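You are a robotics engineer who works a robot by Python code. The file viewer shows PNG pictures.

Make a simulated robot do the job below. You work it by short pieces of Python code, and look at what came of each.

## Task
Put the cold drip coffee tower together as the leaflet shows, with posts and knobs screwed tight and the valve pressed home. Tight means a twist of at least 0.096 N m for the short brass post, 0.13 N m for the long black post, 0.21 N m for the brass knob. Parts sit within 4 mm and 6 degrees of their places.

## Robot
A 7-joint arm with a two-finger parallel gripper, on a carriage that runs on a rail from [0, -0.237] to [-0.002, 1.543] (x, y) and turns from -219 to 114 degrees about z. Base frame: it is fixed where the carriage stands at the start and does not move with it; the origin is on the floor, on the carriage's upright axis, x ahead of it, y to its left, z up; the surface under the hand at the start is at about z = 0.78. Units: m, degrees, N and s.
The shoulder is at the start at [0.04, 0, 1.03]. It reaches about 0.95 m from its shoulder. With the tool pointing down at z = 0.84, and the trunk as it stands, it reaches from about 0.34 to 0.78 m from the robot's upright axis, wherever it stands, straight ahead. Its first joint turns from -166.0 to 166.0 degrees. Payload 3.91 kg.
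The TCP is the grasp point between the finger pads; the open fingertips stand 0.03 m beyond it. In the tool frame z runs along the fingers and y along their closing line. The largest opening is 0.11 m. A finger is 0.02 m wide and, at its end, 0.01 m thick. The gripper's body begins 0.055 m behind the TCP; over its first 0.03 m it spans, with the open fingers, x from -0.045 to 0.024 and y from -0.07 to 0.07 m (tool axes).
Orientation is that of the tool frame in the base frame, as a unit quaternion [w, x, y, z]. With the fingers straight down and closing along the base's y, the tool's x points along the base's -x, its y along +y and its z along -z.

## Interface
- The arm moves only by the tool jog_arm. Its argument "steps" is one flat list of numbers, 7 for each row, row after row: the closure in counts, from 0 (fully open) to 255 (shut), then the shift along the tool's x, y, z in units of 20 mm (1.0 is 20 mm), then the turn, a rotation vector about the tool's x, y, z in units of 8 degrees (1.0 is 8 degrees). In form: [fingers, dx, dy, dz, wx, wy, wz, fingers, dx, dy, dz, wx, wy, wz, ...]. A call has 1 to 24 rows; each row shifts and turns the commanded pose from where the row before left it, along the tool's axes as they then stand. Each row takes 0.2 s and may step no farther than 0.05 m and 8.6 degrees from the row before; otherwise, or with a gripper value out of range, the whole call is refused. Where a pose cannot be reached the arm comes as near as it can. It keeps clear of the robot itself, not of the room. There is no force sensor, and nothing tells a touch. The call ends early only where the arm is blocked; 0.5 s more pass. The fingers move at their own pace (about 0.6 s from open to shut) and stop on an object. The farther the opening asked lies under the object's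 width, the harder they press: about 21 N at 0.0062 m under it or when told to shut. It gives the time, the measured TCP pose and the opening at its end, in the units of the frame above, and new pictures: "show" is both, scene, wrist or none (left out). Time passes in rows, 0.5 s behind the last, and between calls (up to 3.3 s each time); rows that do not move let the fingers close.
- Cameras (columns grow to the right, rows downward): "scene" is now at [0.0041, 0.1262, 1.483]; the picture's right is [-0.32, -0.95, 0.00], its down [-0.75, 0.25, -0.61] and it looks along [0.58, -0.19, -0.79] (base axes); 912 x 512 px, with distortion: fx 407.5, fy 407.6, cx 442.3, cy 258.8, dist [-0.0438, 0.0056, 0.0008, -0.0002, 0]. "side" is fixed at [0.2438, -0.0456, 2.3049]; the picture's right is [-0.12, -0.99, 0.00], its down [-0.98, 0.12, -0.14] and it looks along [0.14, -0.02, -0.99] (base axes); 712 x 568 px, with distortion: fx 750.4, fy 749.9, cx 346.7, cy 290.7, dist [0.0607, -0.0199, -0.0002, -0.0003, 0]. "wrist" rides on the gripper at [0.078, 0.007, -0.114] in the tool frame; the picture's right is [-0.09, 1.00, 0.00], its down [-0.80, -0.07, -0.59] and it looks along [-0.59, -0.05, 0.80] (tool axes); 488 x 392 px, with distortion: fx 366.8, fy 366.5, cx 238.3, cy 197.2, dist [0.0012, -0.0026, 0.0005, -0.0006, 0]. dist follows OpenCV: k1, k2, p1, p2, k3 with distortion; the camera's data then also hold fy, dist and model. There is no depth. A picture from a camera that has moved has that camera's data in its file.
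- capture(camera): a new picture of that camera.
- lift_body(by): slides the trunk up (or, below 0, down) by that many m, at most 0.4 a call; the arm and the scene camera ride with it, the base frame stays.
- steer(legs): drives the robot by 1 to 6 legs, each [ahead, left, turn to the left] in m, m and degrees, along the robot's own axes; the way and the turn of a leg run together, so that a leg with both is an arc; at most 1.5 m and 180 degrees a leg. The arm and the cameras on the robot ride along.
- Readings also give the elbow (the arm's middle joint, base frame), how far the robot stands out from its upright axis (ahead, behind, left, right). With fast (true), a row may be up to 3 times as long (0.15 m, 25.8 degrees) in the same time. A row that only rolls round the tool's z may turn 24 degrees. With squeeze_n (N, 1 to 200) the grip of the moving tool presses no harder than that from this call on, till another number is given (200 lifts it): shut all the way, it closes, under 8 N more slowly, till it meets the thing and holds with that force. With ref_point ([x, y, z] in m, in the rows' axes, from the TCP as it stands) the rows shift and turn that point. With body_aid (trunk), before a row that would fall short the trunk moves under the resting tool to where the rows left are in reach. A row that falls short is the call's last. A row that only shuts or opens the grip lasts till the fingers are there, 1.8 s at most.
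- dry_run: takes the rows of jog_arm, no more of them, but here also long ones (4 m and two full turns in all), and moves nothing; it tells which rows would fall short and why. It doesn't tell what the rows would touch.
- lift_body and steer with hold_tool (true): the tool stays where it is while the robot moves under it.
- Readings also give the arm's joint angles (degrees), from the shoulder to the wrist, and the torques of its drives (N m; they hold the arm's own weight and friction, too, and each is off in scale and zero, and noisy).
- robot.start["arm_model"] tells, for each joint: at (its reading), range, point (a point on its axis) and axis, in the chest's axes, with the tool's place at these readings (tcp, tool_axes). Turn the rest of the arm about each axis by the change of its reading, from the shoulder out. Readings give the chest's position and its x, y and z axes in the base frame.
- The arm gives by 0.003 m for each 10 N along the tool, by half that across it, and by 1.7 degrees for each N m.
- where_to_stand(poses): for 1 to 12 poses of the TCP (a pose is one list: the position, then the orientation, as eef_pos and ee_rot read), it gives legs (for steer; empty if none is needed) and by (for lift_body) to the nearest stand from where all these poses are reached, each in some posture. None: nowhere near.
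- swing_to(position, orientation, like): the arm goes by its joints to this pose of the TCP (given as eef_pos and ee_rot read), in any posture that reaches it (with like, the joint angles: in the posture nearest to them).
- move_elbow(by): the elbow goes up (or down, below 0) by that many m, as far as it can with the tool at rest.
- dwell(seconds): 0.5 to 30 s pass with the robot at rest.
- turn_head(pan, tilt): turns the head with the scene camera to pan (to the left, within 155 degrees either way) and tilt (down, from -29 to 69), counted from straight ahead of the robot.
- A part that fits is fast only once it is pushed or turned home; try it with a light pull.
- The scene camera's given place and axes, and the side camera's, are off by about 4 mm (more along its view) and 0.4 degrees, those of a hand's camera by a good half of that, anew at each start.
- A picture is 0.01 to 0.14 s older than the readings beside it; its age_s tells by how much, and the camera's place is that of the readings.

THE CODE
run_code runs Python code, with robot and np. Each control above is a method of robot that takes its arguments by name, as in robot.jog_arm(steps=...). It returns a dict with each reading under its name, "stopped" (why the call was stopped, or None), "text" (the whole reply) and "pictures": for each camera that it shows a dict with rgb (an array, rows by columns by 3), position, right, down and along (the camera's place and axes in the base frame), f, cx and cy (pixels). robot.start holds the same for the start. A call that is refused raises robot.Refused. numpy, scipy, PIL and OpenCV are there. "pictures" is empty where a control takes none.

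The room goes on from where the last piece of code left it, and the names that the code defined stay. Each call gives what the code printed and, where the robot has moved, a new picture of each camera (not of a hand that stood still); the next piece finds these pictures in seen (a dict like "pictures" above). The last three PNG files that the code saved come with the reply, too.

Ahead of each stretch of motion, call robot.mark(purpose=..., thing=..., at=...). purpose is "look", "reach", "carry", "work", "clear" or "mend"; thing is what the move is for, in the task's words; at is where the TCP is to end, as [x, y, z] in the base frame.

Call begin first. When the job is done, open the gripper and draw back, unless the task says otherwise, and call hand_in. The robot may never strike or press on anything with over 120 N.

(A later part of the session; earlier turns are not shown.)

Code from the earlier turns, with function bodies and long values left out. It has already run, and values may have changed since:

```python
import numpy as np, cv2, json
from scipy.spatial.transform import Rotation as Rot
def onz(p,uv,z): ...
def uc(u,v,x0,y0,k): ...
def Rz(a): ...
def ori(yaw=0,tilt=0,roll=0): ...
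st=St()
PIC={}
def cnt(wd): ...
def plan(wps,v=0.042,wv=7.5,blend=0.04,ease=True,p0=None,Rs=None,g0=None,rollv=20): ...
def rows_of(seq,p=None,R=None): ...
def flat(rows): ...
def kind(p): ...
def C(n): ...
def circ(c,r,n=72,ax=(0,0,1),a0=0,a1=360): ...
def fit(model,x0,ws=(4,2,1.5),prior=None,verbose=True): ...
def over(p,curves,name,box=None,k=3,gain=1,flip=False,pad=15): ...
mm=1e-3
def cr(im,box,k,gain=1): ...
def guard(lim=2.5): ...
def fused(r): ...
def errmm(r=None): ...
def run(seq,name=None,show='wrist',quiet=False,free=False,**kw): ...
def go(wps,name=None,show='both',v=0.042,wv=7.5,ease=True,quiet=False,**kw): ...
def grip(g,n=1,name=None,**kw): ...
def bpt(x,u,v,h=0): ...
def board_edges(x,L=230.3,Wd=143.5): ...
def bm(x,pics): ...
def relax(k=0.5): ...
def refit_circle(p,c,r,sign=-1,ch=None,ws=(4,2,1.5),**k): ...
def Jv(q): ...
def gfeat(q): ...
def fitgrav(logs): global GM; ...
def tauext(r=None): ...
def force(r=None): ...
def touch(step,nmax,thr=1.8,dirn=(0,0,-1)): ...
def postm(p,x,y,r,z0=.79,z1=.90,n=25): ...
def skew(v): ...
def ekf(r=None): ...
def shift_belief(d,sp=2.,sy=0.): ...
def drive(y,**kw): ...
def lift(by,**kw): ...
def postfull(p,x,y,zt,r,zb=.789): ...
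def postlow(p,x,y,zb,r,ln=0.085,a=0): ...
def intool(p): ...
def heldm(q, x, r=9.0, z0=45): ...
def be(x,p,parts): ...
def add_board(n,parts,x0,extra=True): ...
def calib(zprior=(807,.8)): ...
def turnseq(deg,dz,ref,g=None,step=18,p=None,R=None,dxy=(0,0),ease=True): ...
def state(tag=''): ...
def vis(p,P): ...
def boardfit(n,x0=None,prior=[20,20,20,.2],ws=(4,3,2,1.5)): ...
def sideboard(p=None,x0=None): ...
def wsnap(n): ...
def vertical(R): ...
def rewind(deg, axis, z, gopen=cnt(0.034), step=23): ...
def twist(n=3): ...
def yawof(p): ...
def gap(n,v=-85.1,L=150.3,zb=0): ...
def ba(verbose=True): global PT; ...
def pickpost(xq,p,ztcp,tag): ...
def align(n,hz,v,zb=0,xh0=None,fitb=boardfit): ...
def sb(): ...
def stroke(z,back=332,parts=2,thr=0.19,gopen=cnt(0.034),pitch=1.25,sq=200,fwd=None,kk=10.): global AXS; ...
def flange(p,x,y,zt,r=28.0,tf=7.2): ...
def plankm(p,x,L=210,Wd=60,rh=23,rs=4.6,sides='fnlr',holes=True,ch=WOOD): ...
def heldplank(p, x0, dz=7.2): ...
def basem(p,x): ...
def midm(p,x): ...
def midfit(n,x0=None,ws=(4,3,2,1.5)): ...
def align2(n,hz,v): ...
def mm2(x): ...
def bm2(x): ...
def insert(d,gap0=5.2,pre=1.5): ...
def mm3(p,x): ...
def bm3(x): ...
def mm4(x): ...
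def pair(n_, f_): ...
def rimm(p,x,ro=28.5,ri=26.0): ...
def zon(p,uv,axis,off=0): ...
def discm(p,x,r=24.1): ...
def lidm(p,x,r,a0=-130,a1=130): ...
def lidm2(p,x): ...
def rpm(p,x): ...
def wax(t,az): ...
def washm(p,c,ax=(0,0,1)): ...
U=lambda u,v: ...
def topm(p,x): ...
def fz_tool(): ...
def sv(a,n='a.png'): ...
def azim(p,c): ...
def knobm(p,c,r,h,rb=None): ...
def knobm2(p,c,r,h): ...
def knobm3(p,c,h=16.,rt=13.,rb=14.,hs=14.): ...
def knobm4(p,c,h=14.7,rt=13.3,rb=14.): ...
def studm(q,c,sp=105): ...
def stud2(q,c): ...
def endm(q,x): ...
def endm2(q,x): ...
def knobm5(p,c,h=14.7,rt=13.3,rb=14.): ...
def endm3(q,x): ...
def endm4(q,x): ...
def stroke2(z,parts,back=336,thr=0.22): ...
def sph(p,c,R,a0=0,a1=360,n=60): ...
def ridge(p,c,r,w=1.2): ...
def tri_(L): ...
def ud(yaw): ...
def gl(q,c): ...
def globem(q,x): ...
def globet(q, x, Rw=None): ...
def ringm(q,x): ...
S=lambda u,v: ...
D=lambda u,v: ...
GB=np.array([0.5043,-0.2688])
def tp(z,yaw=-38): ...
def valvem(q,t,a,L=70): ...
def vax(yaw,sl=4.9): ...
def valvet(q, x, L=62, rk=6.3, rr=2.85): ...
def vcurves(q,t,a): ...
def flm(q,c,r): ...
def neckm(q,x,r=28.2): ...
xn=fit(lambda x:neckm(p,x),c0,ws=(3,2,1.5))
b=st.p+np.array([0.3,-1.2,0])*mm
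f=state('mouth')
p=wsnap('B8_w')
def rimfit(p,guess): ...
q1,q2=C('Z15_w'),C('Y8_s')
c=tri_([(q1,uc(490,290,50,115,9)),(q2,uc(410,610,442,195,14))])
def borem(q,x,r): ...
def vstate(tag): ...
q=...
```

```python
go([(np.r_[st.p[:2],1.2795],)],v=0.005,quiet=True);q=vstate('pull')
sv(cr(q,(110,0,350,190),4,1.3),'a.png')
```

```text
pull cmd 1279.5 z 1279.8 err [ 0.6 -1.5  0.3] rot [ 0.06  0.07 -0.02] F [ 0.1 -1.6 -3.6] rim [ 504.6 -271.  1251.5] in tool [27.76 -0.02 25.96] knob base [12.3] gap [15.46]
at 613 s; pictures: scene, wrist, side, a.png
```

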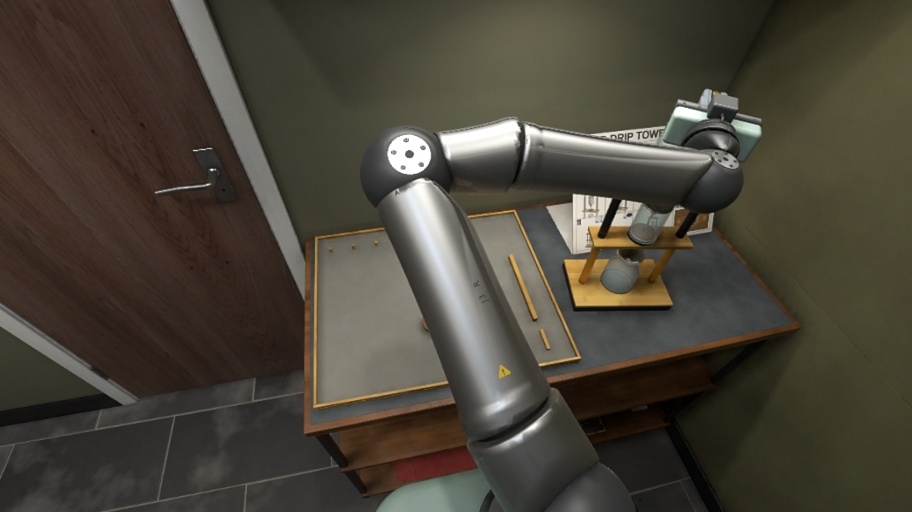

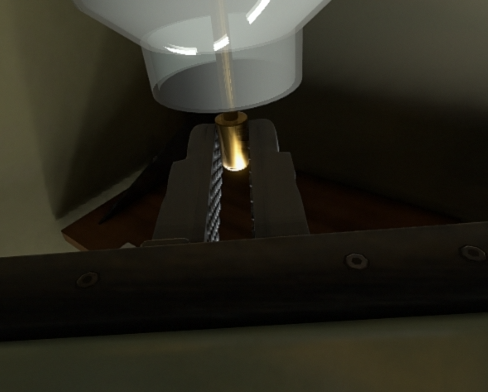

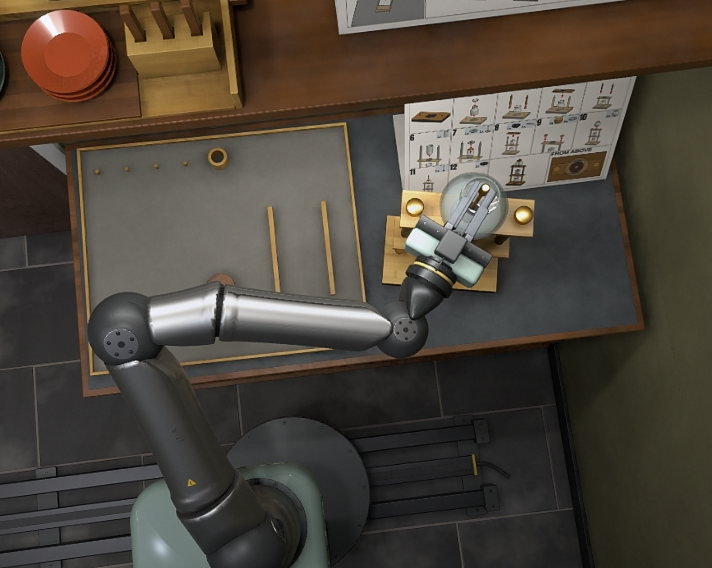

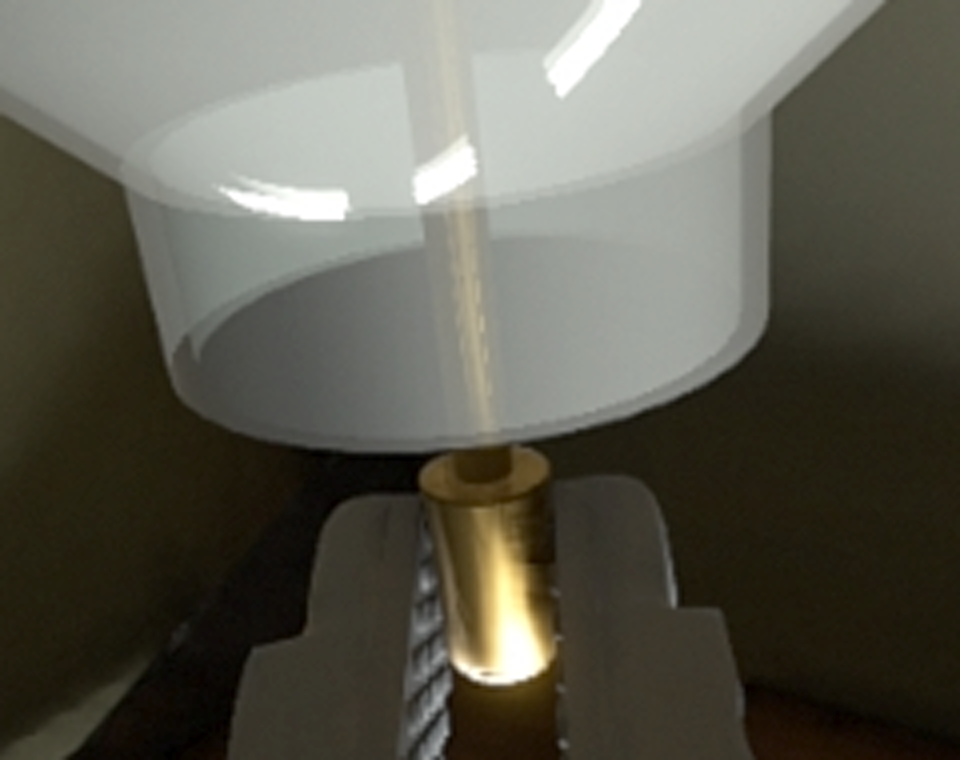

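```python
go([(np.r_[st.p[:2]+np.array([-0.2,0.5])*mm,1.2748],)],v=0.003,quiet=True);q=vstate('down')
robot.mark(purpose='clear',thing='valve',at=[0.44,-0.22,1.28])
run([(st.p+[0,0,.0012],st.R,cnt(0.032))],quiet=True)
go([(st.p-ud(-38)*0.045+[0,0,.004],None,None,0.02)],quiet=True);ekf()
p=wsnap('B9_w');sv(cr(p,(110,0,350,190),4,1.5),'a.png')
sd=robot.capture(camera='side')['pictures']['side'];sv(cr(sd,(430,160,520,250),10,1.2),'b.png')
sv(cr(C('Z0_w'),(195,150,320,250),8,1.6),'c.png')
```

```text
down cmd 1274.8 z 1277.1 err [-0.2 -1.4  2.3] rot [ 0.07 -0.39  0.03] F [0.5 0.3 1.6] rim [ 504.2 -270.1 1250.4] in tool [26.8   0.05 25.89] knob base [12.23] gap [14.56]
at 616 s; pictures: scene, wrist, side, a.png, b.png, c.png
```

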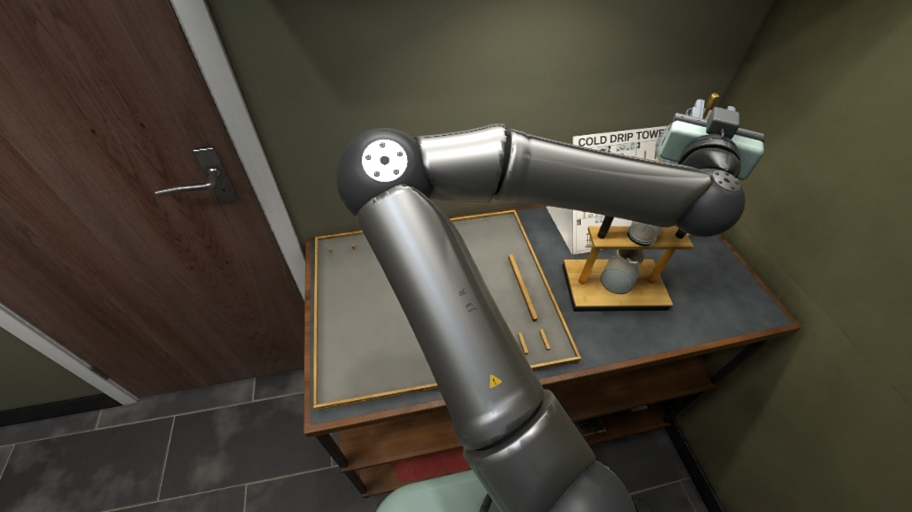

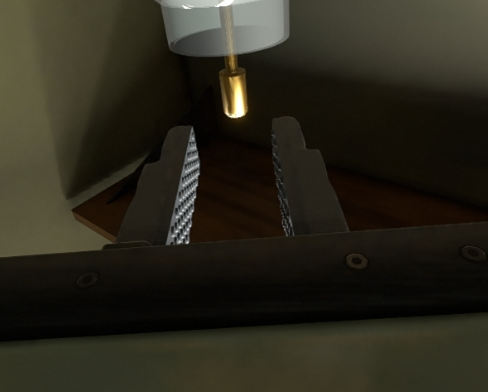

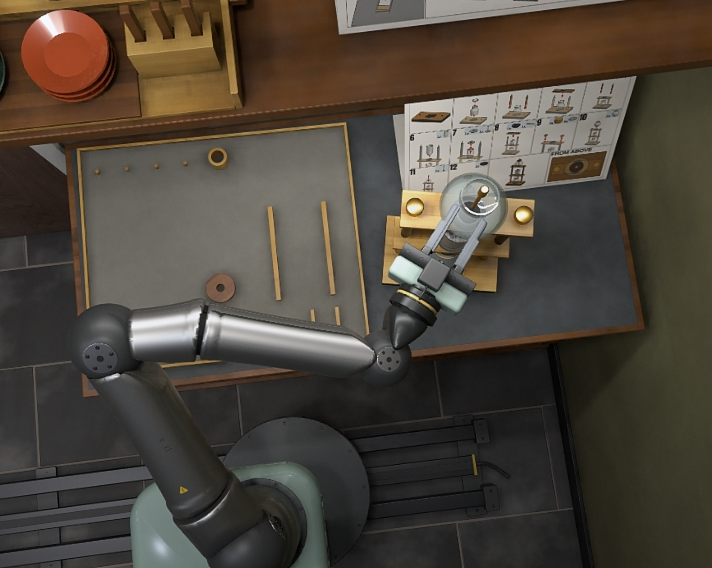

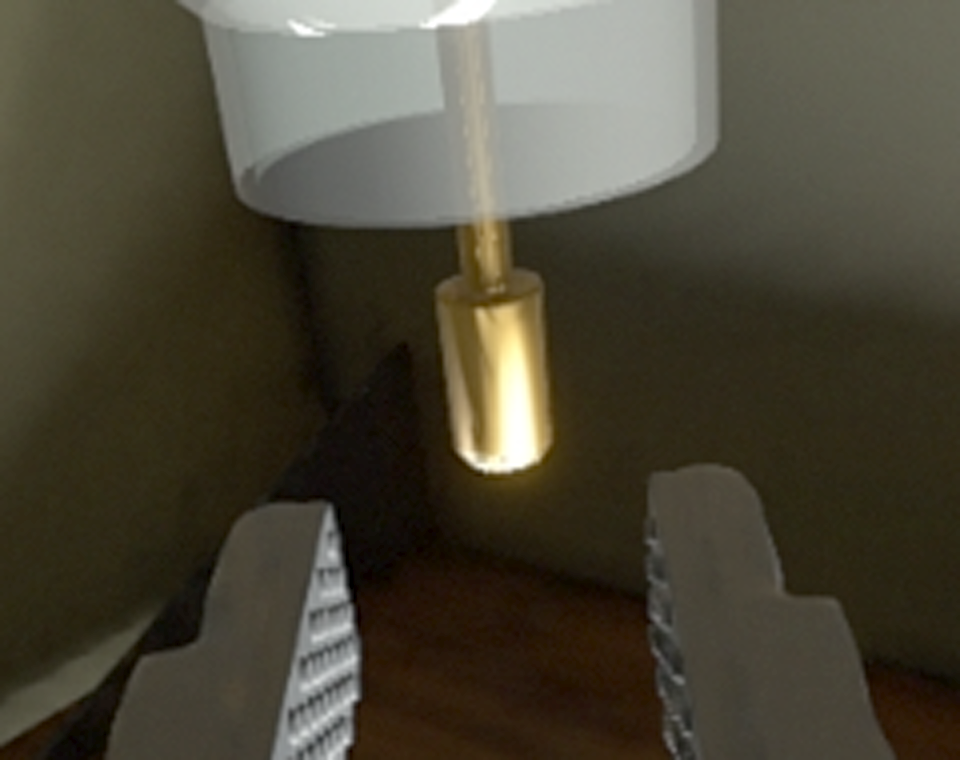

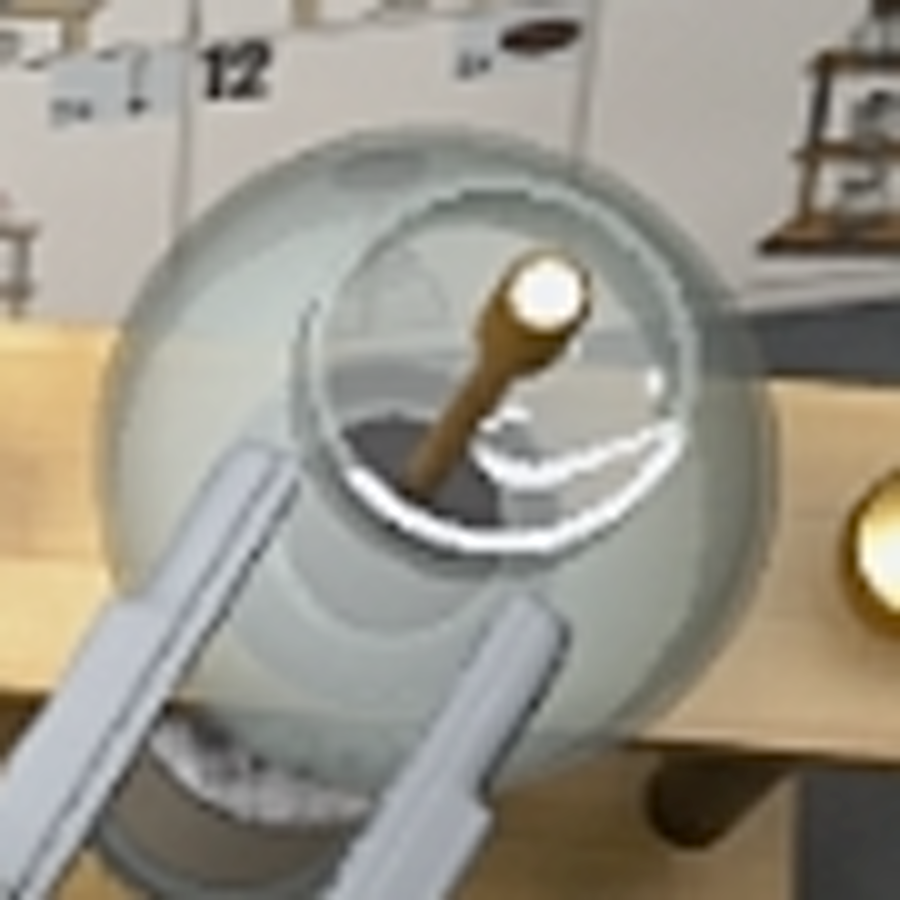

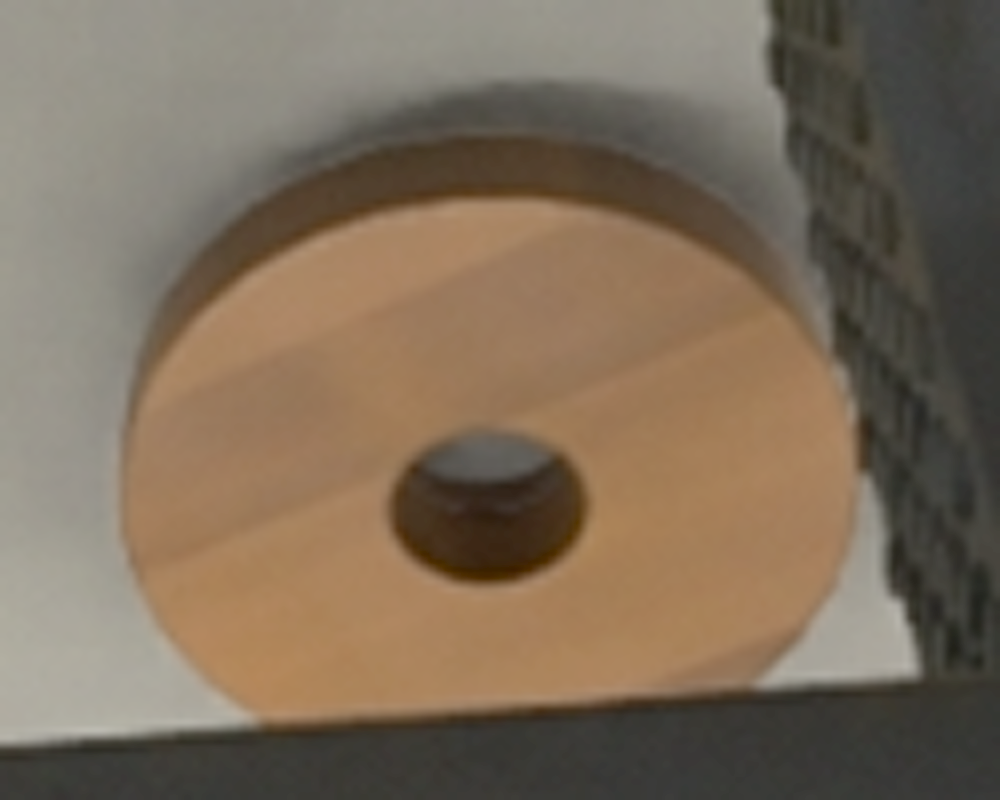

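```python
q=C('Z0_w');d_=C('A0_d');s_=C('A8_s')
def wl(q,x):
    c=np.array(x[:3]);a=azim(q,c)
    return [(q,circ(c*mm,x[3]*mm,50,a0=a-60,a1=a+110),0),(q,circ(c*mm,x[4]*mm,30),0),(q,circ((c-[0,0,x[5]])*mm,x[3]*mm,30,a0=a-50,a1=a+50),0),(q,circ((c-[0,0,x[6]])*mm,x[4]*mm,12,a0=a+140,a1=a+220),0)]
c=onz(q,uc(488,506,195,150,8),.804)*1e3
xl=fit(lambda x:wl(q,x),np.r_[c,29.5,8,9,14],ws=(2.5,1.5),prior=[5,5,.01,3,3,5,5])
over(q,[m[1] for m in wl(q,xl)],'a.png',(195,150,320,250),8,1.3)
q2=C('Z15_w');c2=fit(lambda x:[(q2,circ(np.array(x[:3])*mm,x[3]*mm,30),0),(q,circ(np.array(x[:3])*mm,x[3]*mm,50,a0=azim(q,x)-60,a1=azim(q,x)+110),0),(s_,circ(np.array(x[:3])*mm,x[3]*mm,30,a0=-100,a1=100),0)],np.r_[xl[:4]],ws=(2,1.2))
```

```text
fit [490.17 182.43 804.    29.49   7.95   9.17  13.68] n 129 med 0.11
a.png box (195, 150, 320, 250) k 8
fit [487.89 182.1  807.03  29.1 ] n 109 med 0.11
at 616 s; pictures: a.png
```

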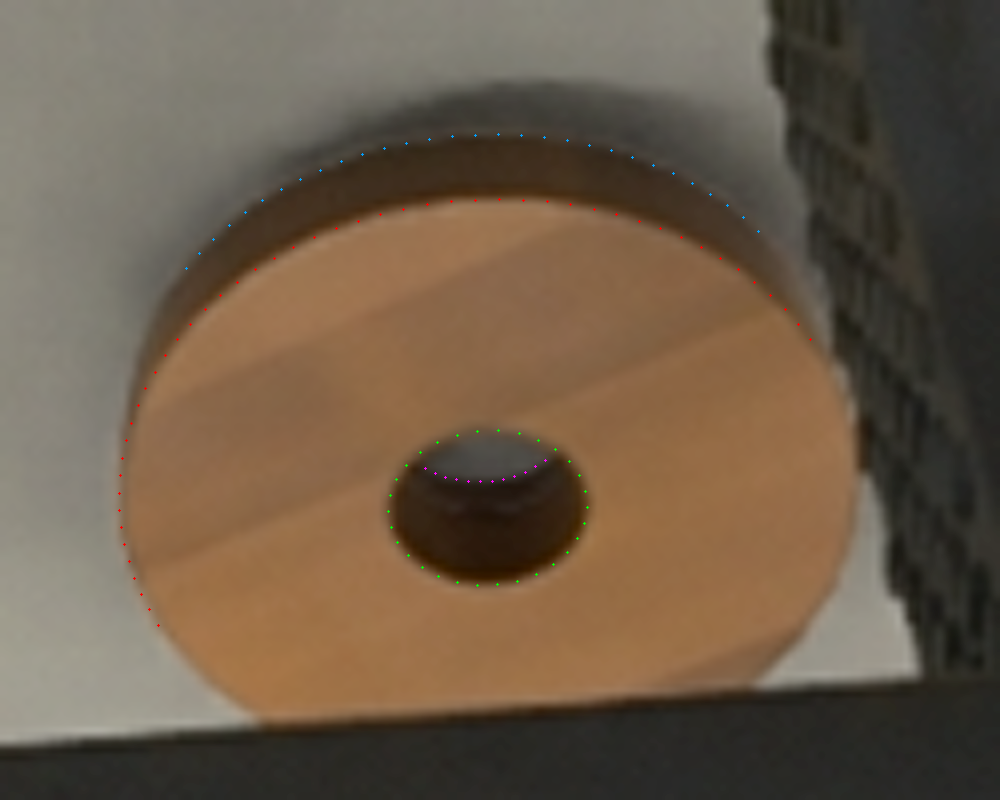

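```python
yl=-5;LA=np.array([0.489,0.1822])
pl=np.r_[LA,0.8275]-8*mm*ud(yl)
w1=[(np.array([0.43,-0.11,1.272]),ori(-30,74,0)@Rz(25),None),(np.array([0.46,0.08,1.09]),ori(-14,44,0)@Rz(120),cnt(0.06)),(pl+[0,0,0.12],ori(yl,30,180),cnt(0.078)),(pl+[0,0,0.055],ori(yl,30,180),None,0.03)]
pt=np.r_[GB,1.335]-8*mm*ud(-38)
w2=[(pl,ori(yl,30,180)),(pl+[0,0,.04],ori(yl,30,180)),(np.array([0.46,0.06,1.12]),ori(-13,32,180)),(np.array([0.45,-0.11,1.33]),ori(-27,34,180)),(pt,ori(-38,30,180))]
r=robot.dry_run(steps=flat(rows_of([(np.array(w[0]),w[1],st.g) for w in w1+w2])));print(r['text'])
print(st.last['joint angles'],len(plan(w1,wv=12)))
```

```text
every row is in reach
[-28.1, 61.8, -103.5, 132.6, 154.3, 67.4, -100.6] 19
at 616 s; pictures: scene, wrist, side
```

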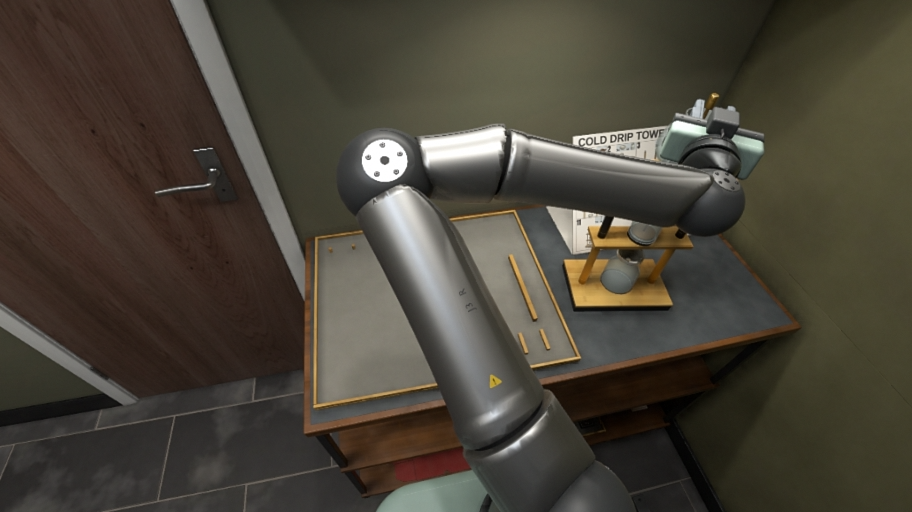

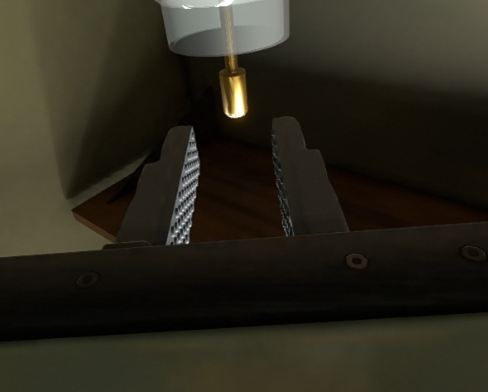

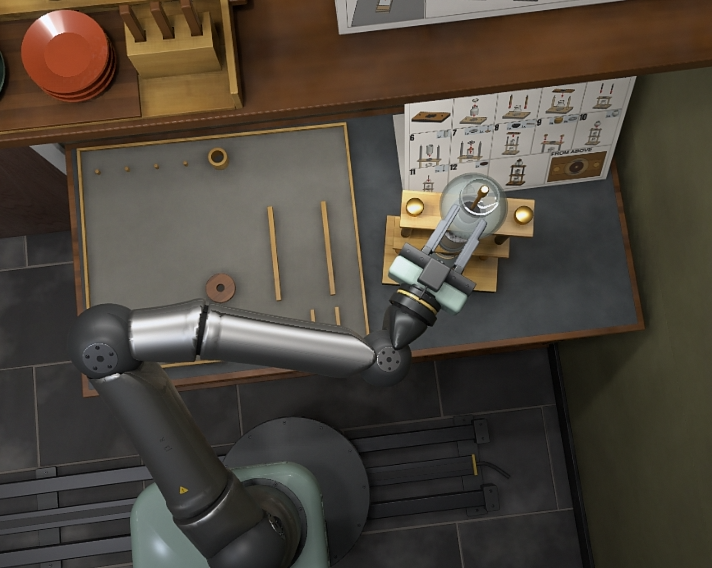

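```python
robot.mark(purpose='reach',thing='wooden lid',at=list(np.round(pl,3)))
go(w1,wv=11,fast=True);ekf();p=wsnap('C8_w')
def wt(q,c,r=29.3,rh=7.9): return [(q,circ(np.array(c)*mm,r*mm,50),0),(q,circ(np.array(c)*mm,rh*mm,24),0)]
x2=fit(lambda x:wt(p,[x[0],x[1],805],x[2],x[3]),[489,182.2,29.3,7.9],ws=(4,2,1.5))
q=C('Z0_w')
x3=fit(lambda x:wt(p,x[:3],x[3],x[4])+wl(q,np.r_[x,9.1,13.7])[:2],[x2[0],x2[1],805,29.3,7.9],ws=(3,2,1.5))
over(p,[m[1] for m in wt(p,x3[:3],x3[3],x3[4])],'a.png',(170,80,320,230),6,1.3)
sc=robot.capture(camera='scene')['pictures']['scene'];PIC['C8_s']=sc;sv(cr(sc,(645,80,745,190),8,1.0),'b.png')
```

```text
t 620.3 pos [481.7 182.7 883.9] err [ 0.6 -0.2  1.4] rot [ 0.12 -0.26  0.09] w 0.0778 q [-48.4, 48.3, -42.1, 135.2, 145.5, 28.3, 65.1] tau [-0.39, -15.39, -4.46, -2.08, 0.32, 0.11, -0.11]
fit [487.51 182.17  28.66   8.37] n 74 med 0.11
fit [487.52 182.08 806.58  28.5    8.24] n 152 med 0.14
a.png box (170, 80, 320, 230) k 6
at 620 s; pictures: scene, wrist, side, a.png, b.png
```

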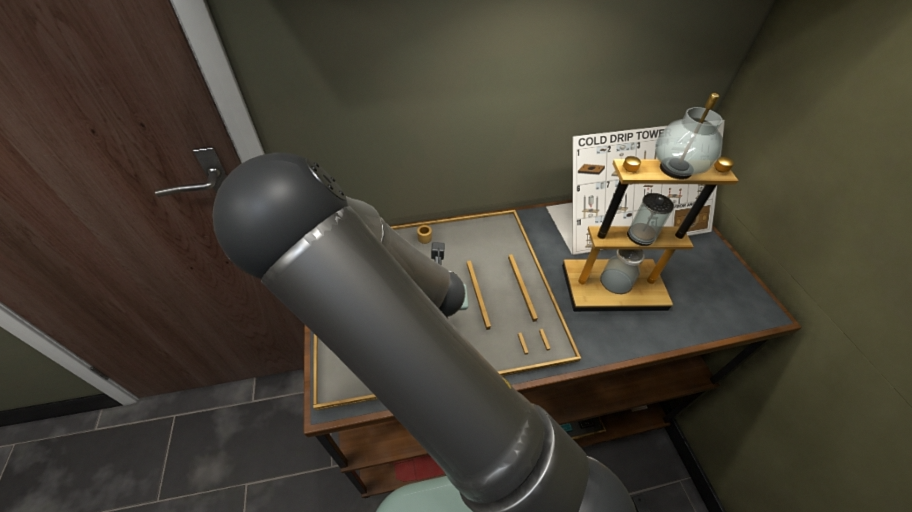

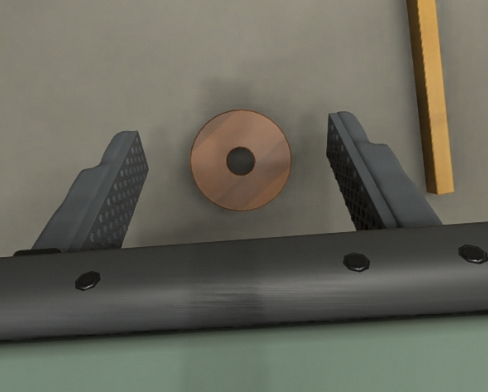

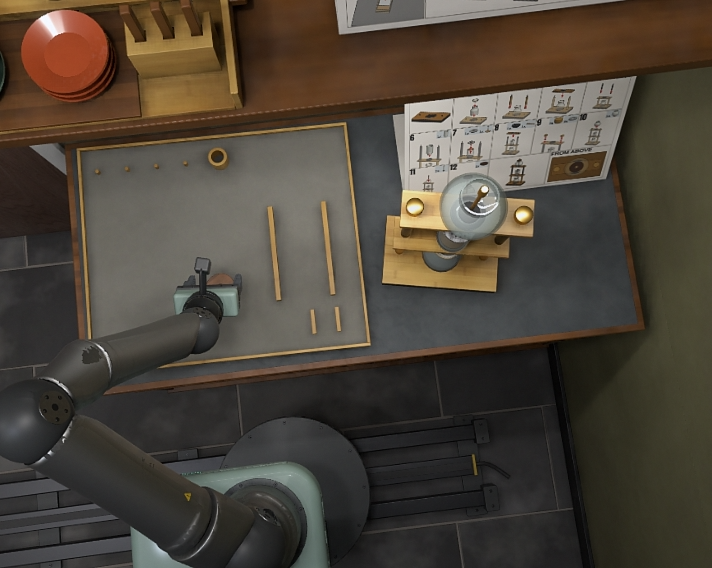

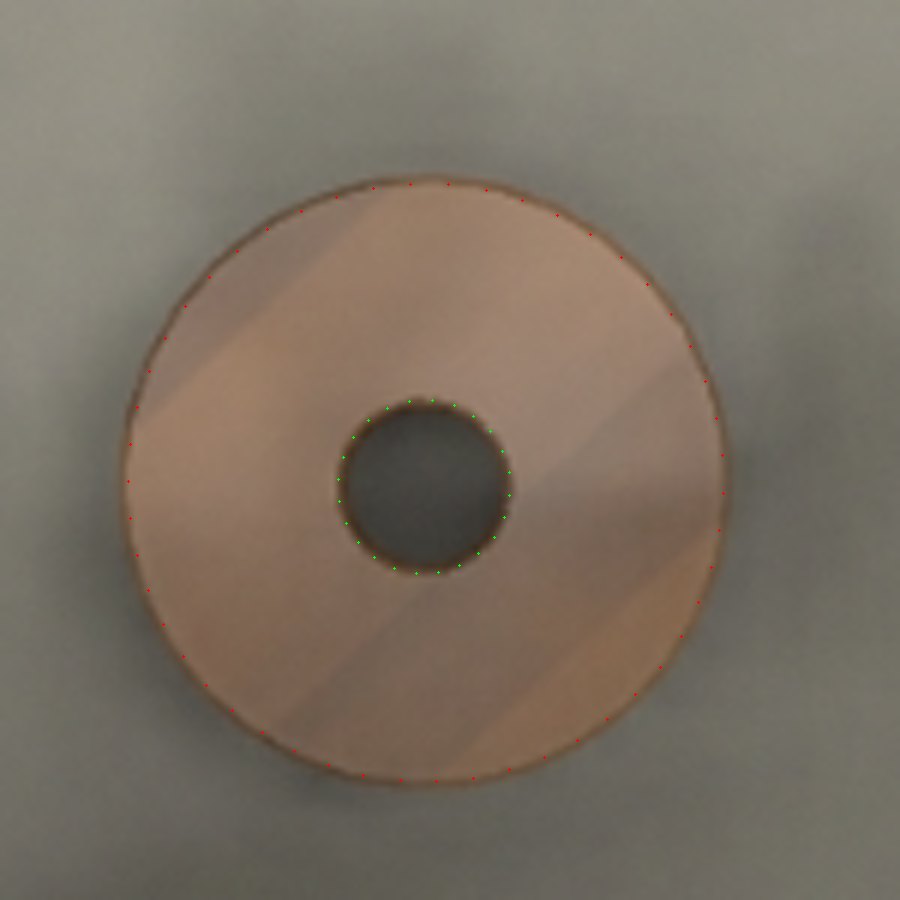

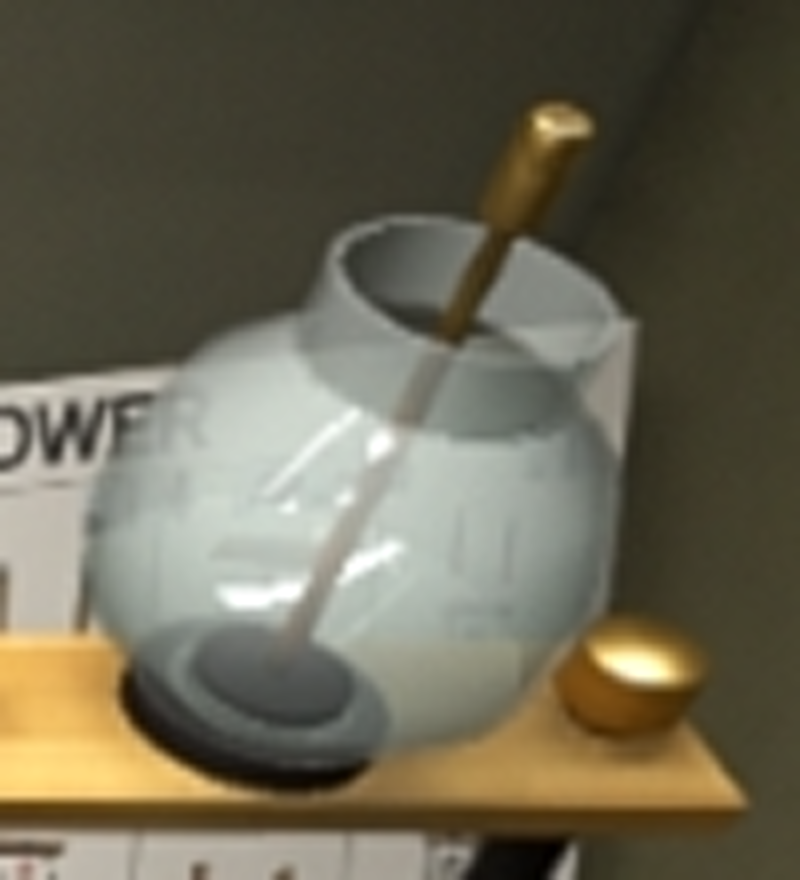

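```python
LA=x3[:2]*mm;pl=np.r_[LA,0.8278]-8*mm*ud(yl)
go([(pl+[0,0,0.02],None,cnt(0.075),0.022),(pl,None,None,0.012)],quiet=True);state('a');guard()
p=wsnap('C9_w')
x4=fit(lambda x:wt(p,[x[0],x[1],x[2]],28.5,8.24),x3[:3],ws=(3,2,1.5));d=(x4*mm-p['tcp']);print(d*1e3,p['Rt'].T@d*1e3)
if abs((p['Rt'].T@d)[1])<0.0015 and abs(d@ud(yl)-0.008)<0.003:
    run([(st.p,st.R,255)],quiet=True,squeeze_n=15);state('shut')
    p=wsnap('C10_w');x4=fit(lambda x:wt(p,[x[0],x[1],x[2]],28.5,8.24),x4,ws=(3,2,1.5));LT=p['Rt'].T@(x4*mm-p['tcp']);print(LT*1e3);RL=p['Rt'].copy()
over(p,[m[1] for m in wt(p,x4,28.5,8.24)],'a.png',(140,60,340,250),5,1.3)
```

```text
a j7 64.5 z 827.1 err [ 0.4 -0.9 -0.7] yawerr 0.01 F [ 0.49 -0.89 -3.32  0.05 -0.02] t7 -0.02 w 0.075
fit [487.22 182.   805.29] n 68 med 0.12
[  7.1233   0.1071 -22.1726] [-4.9958 -0.6746 22.7368]
shut j7 64.5 z 827.5 err [ 0.5 -0.6 -0.3] yawerr 0.03 F [-1.48 -0.74 -0.12  0.06 -0.22] t7 -0.09 w 0.0571
fit [487.33 181.37 805.91] n 69 med 0.15
[-4.8153  0.2129 22.506 ]
a.png box (140, 60, 340, 250) k 5
at 623 s; pictures: scene, wrist, side, a.png
```

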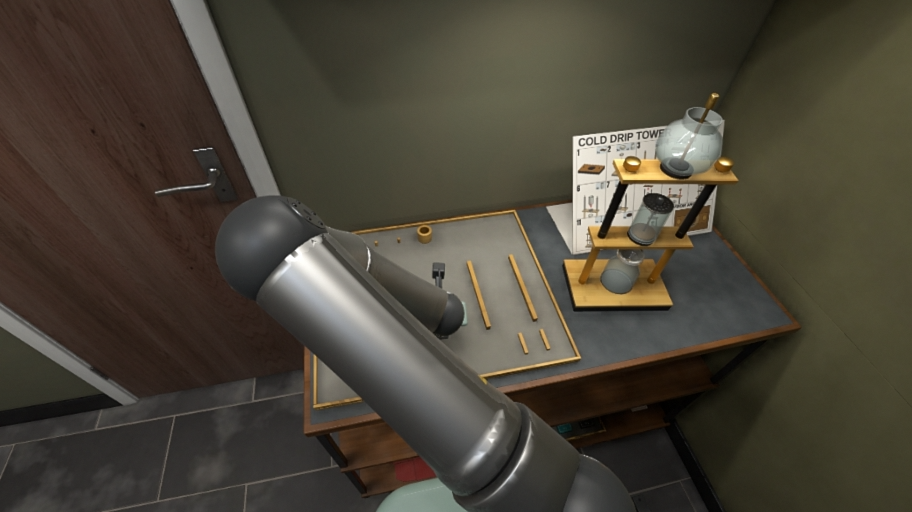

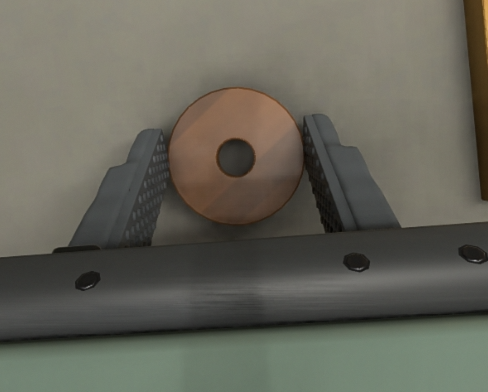

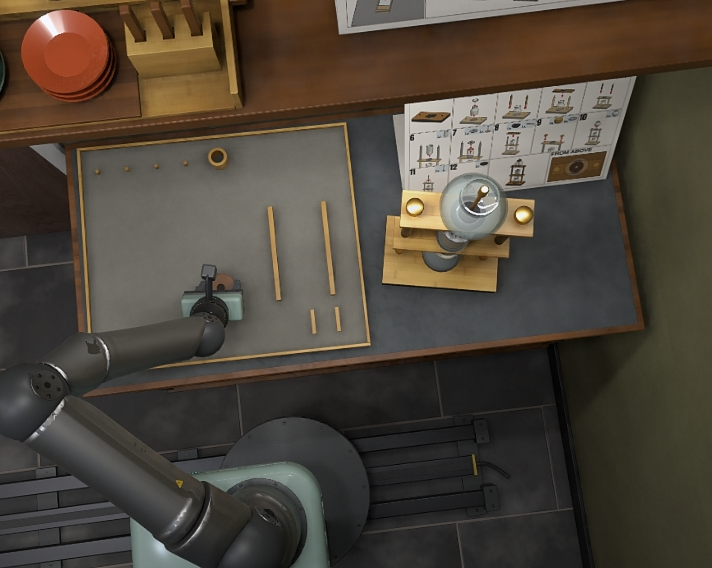

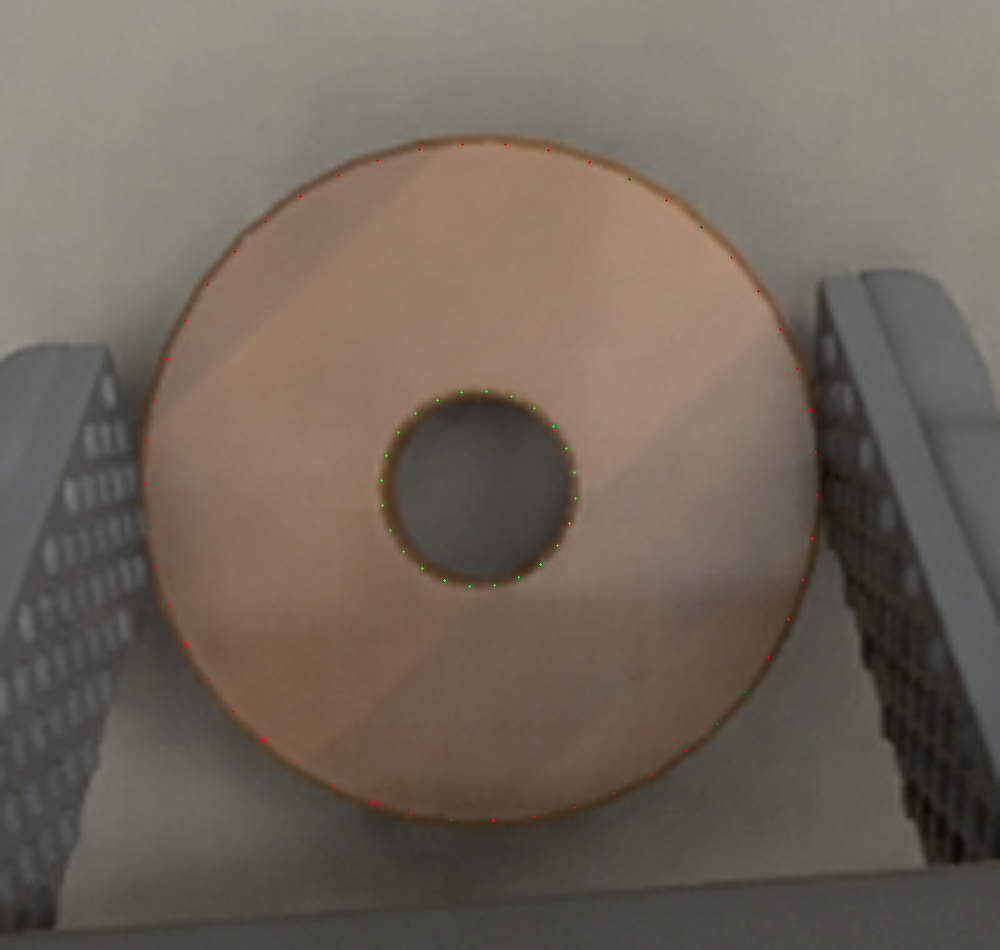

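```python
Rt_=ori(-38,30,180);off=Rt_@LT;print(off*1e3)
VT=np.array([0.5041,-0.2693])
pt=np.r_[VT-off[:2],1.336]
robot.mark(purpose='carry',thing='wooden lid',at=[round(pt[0],3),round(pt[1],3),1.281])
go([(st.p+[0,0,.04],None,None,0.02),(np.array([0.47,0.06,1.12]),ori(-13,30,180),None),(np.array([0.455,-0.11,1.325]),ori(-27,30,180),None),(np.array([0.478,-0.21,1.34]),ori(-35,30,180),None,0.035),(pt,Rt_,None,0.022)],v=0.04);ekf()
p=wsnap('C11_w')
c0=(p['tcp']+p['Rt']@LT)*1e3
x5=fit(lambda x:wt(p,x,28.5,8.24),c0,ws=(3,2,1.5));print(p['Rt'].T@(x5*mm-p['tcp'])*1e3)
over(p,[m[1] for m in wt(p,x5,28.5,8.24)]+[circ(np.r_[VT,1.286],.005,24)],'a.png',(195,115,280,200),10,1.0)
sc=robot.capture(camera='scene')['pictures']['scene'];PIC['C11_s']=sc;sv(cr(sc,(660,40,780,160),7,1.2),'b.png')
```

```text
[  5.4503  -4.5284 -21.8984]
t 629.9 pos [ 498.7 -265.7 1335.3] err [ 0.  -0.9 -0.7] rot [-0.08 -0.01 -0.2 ] w 0.0571 q [89.1, 34.2, 79.5, 76.2, 134.2, -68.0, 24.6] tau [0.04, -13.93, 6.09, -7.99, -0.03, 0.54, -0.04]
fit [ 505.17 -270.84 1313.9 ] n 72 med 0.28
[-4.5828  0.1332 22.1104]
a.png box (195, 115, 280, 200) k 10
at 630 s; pictures: scene, wrist, side, a.png, b.png
```

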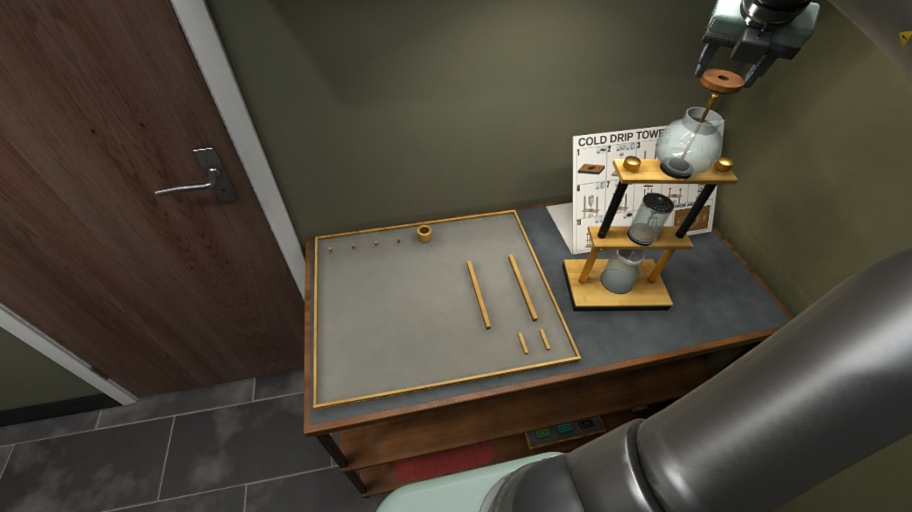

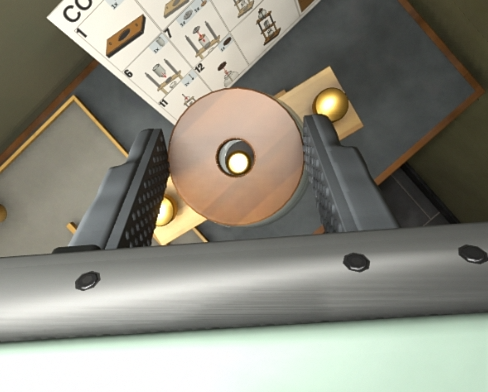

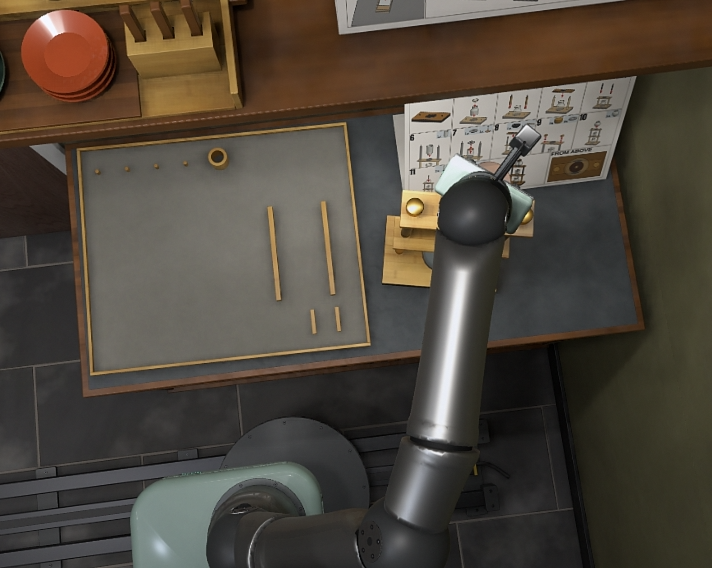

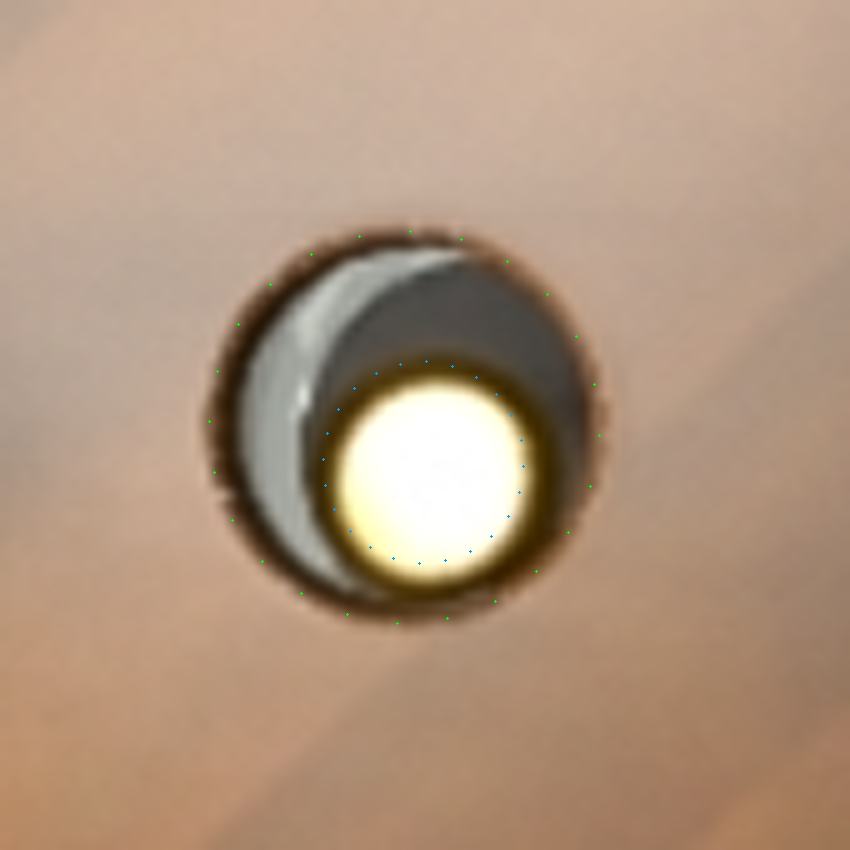

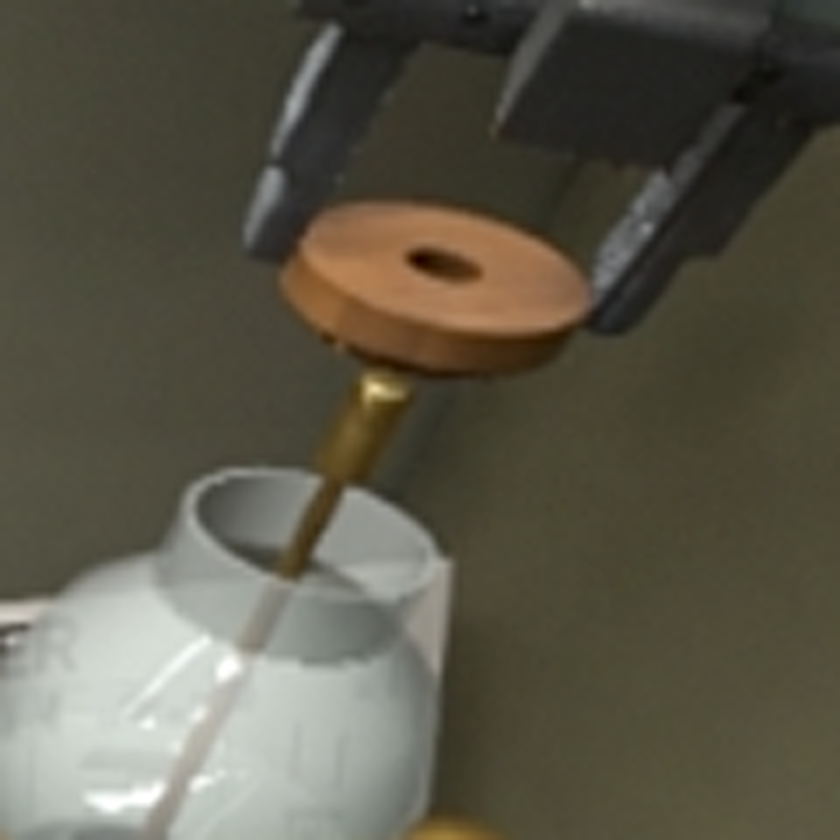

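```python
xv_=fit(lambda x:[(p,circ(np.r_[x[:2]*mm,1.286],x[2]*mm,30),0)],np.r_[onz(p,uc(432,478,195,115,10),1.286)[:2]*1e3,4.9],ws=(2,1.2))
d=xv_[:2]-x5[:2];print(d,st.last['elbow']);f0=state('free')
b=st.p+np.r_[d,0]*mm
go([(b+[0,0,-.004],),(b+[0,0,-.009],)],v=0.005,quiet=True);state('a')
p=wsnap('C12_w');c0=(p['tcp']+p['Rt']@LT)*1e3
x5=fit(lambda x:wt(p,x,28.5,8.24),c0,ws=(3,2,1.5),prior=[3,3,.1])
xv_=fit(lambda x:[(p,circ(np.r_[x[:2]*mm,1.286],x[2]*mm,30),0)],xv_,ws=(2,1.2));print(xv_[:2]-x5[:2])
over(p,[m[1] for m in wt(p,x5,28.5,8.24)]+[circ(np.r_[xv_[:2]*mm,1.286],.005,24)],'a.png',(195,115,280,200),10,1.0)
```

```text
fit [ 503.09 -269.04    4.79] n 30 med 0.21
[-2.0774  1.8024] [0.0792, -0.0867, 1.4465]
free j7 24.6 z 1335.3 err [ 0.  -0.4 -0.3] yawerr 0.14 F [-0.2  -0.34 -0.04  0.08  0.15] t7 -0.04 w 0.0571
a j7 25.3 z 1326.9 err [ 0.1 -1.4  0.3] yawerr 0.18 F [-1.79  0.94 -0.32 -0.14 -0.23] t7 -0.02 w 0.0571
fit [ 502.39 -269.36 1305.58] n 76 med 0.24
fit [ 502.82 -270.04    4.81] n 30 med 0.15
[ 0.4236 -0.6883]
a.png box (195, 115, 280, 200) k 10
at 631 s; pictures: scene, wrist, side, a.png
```

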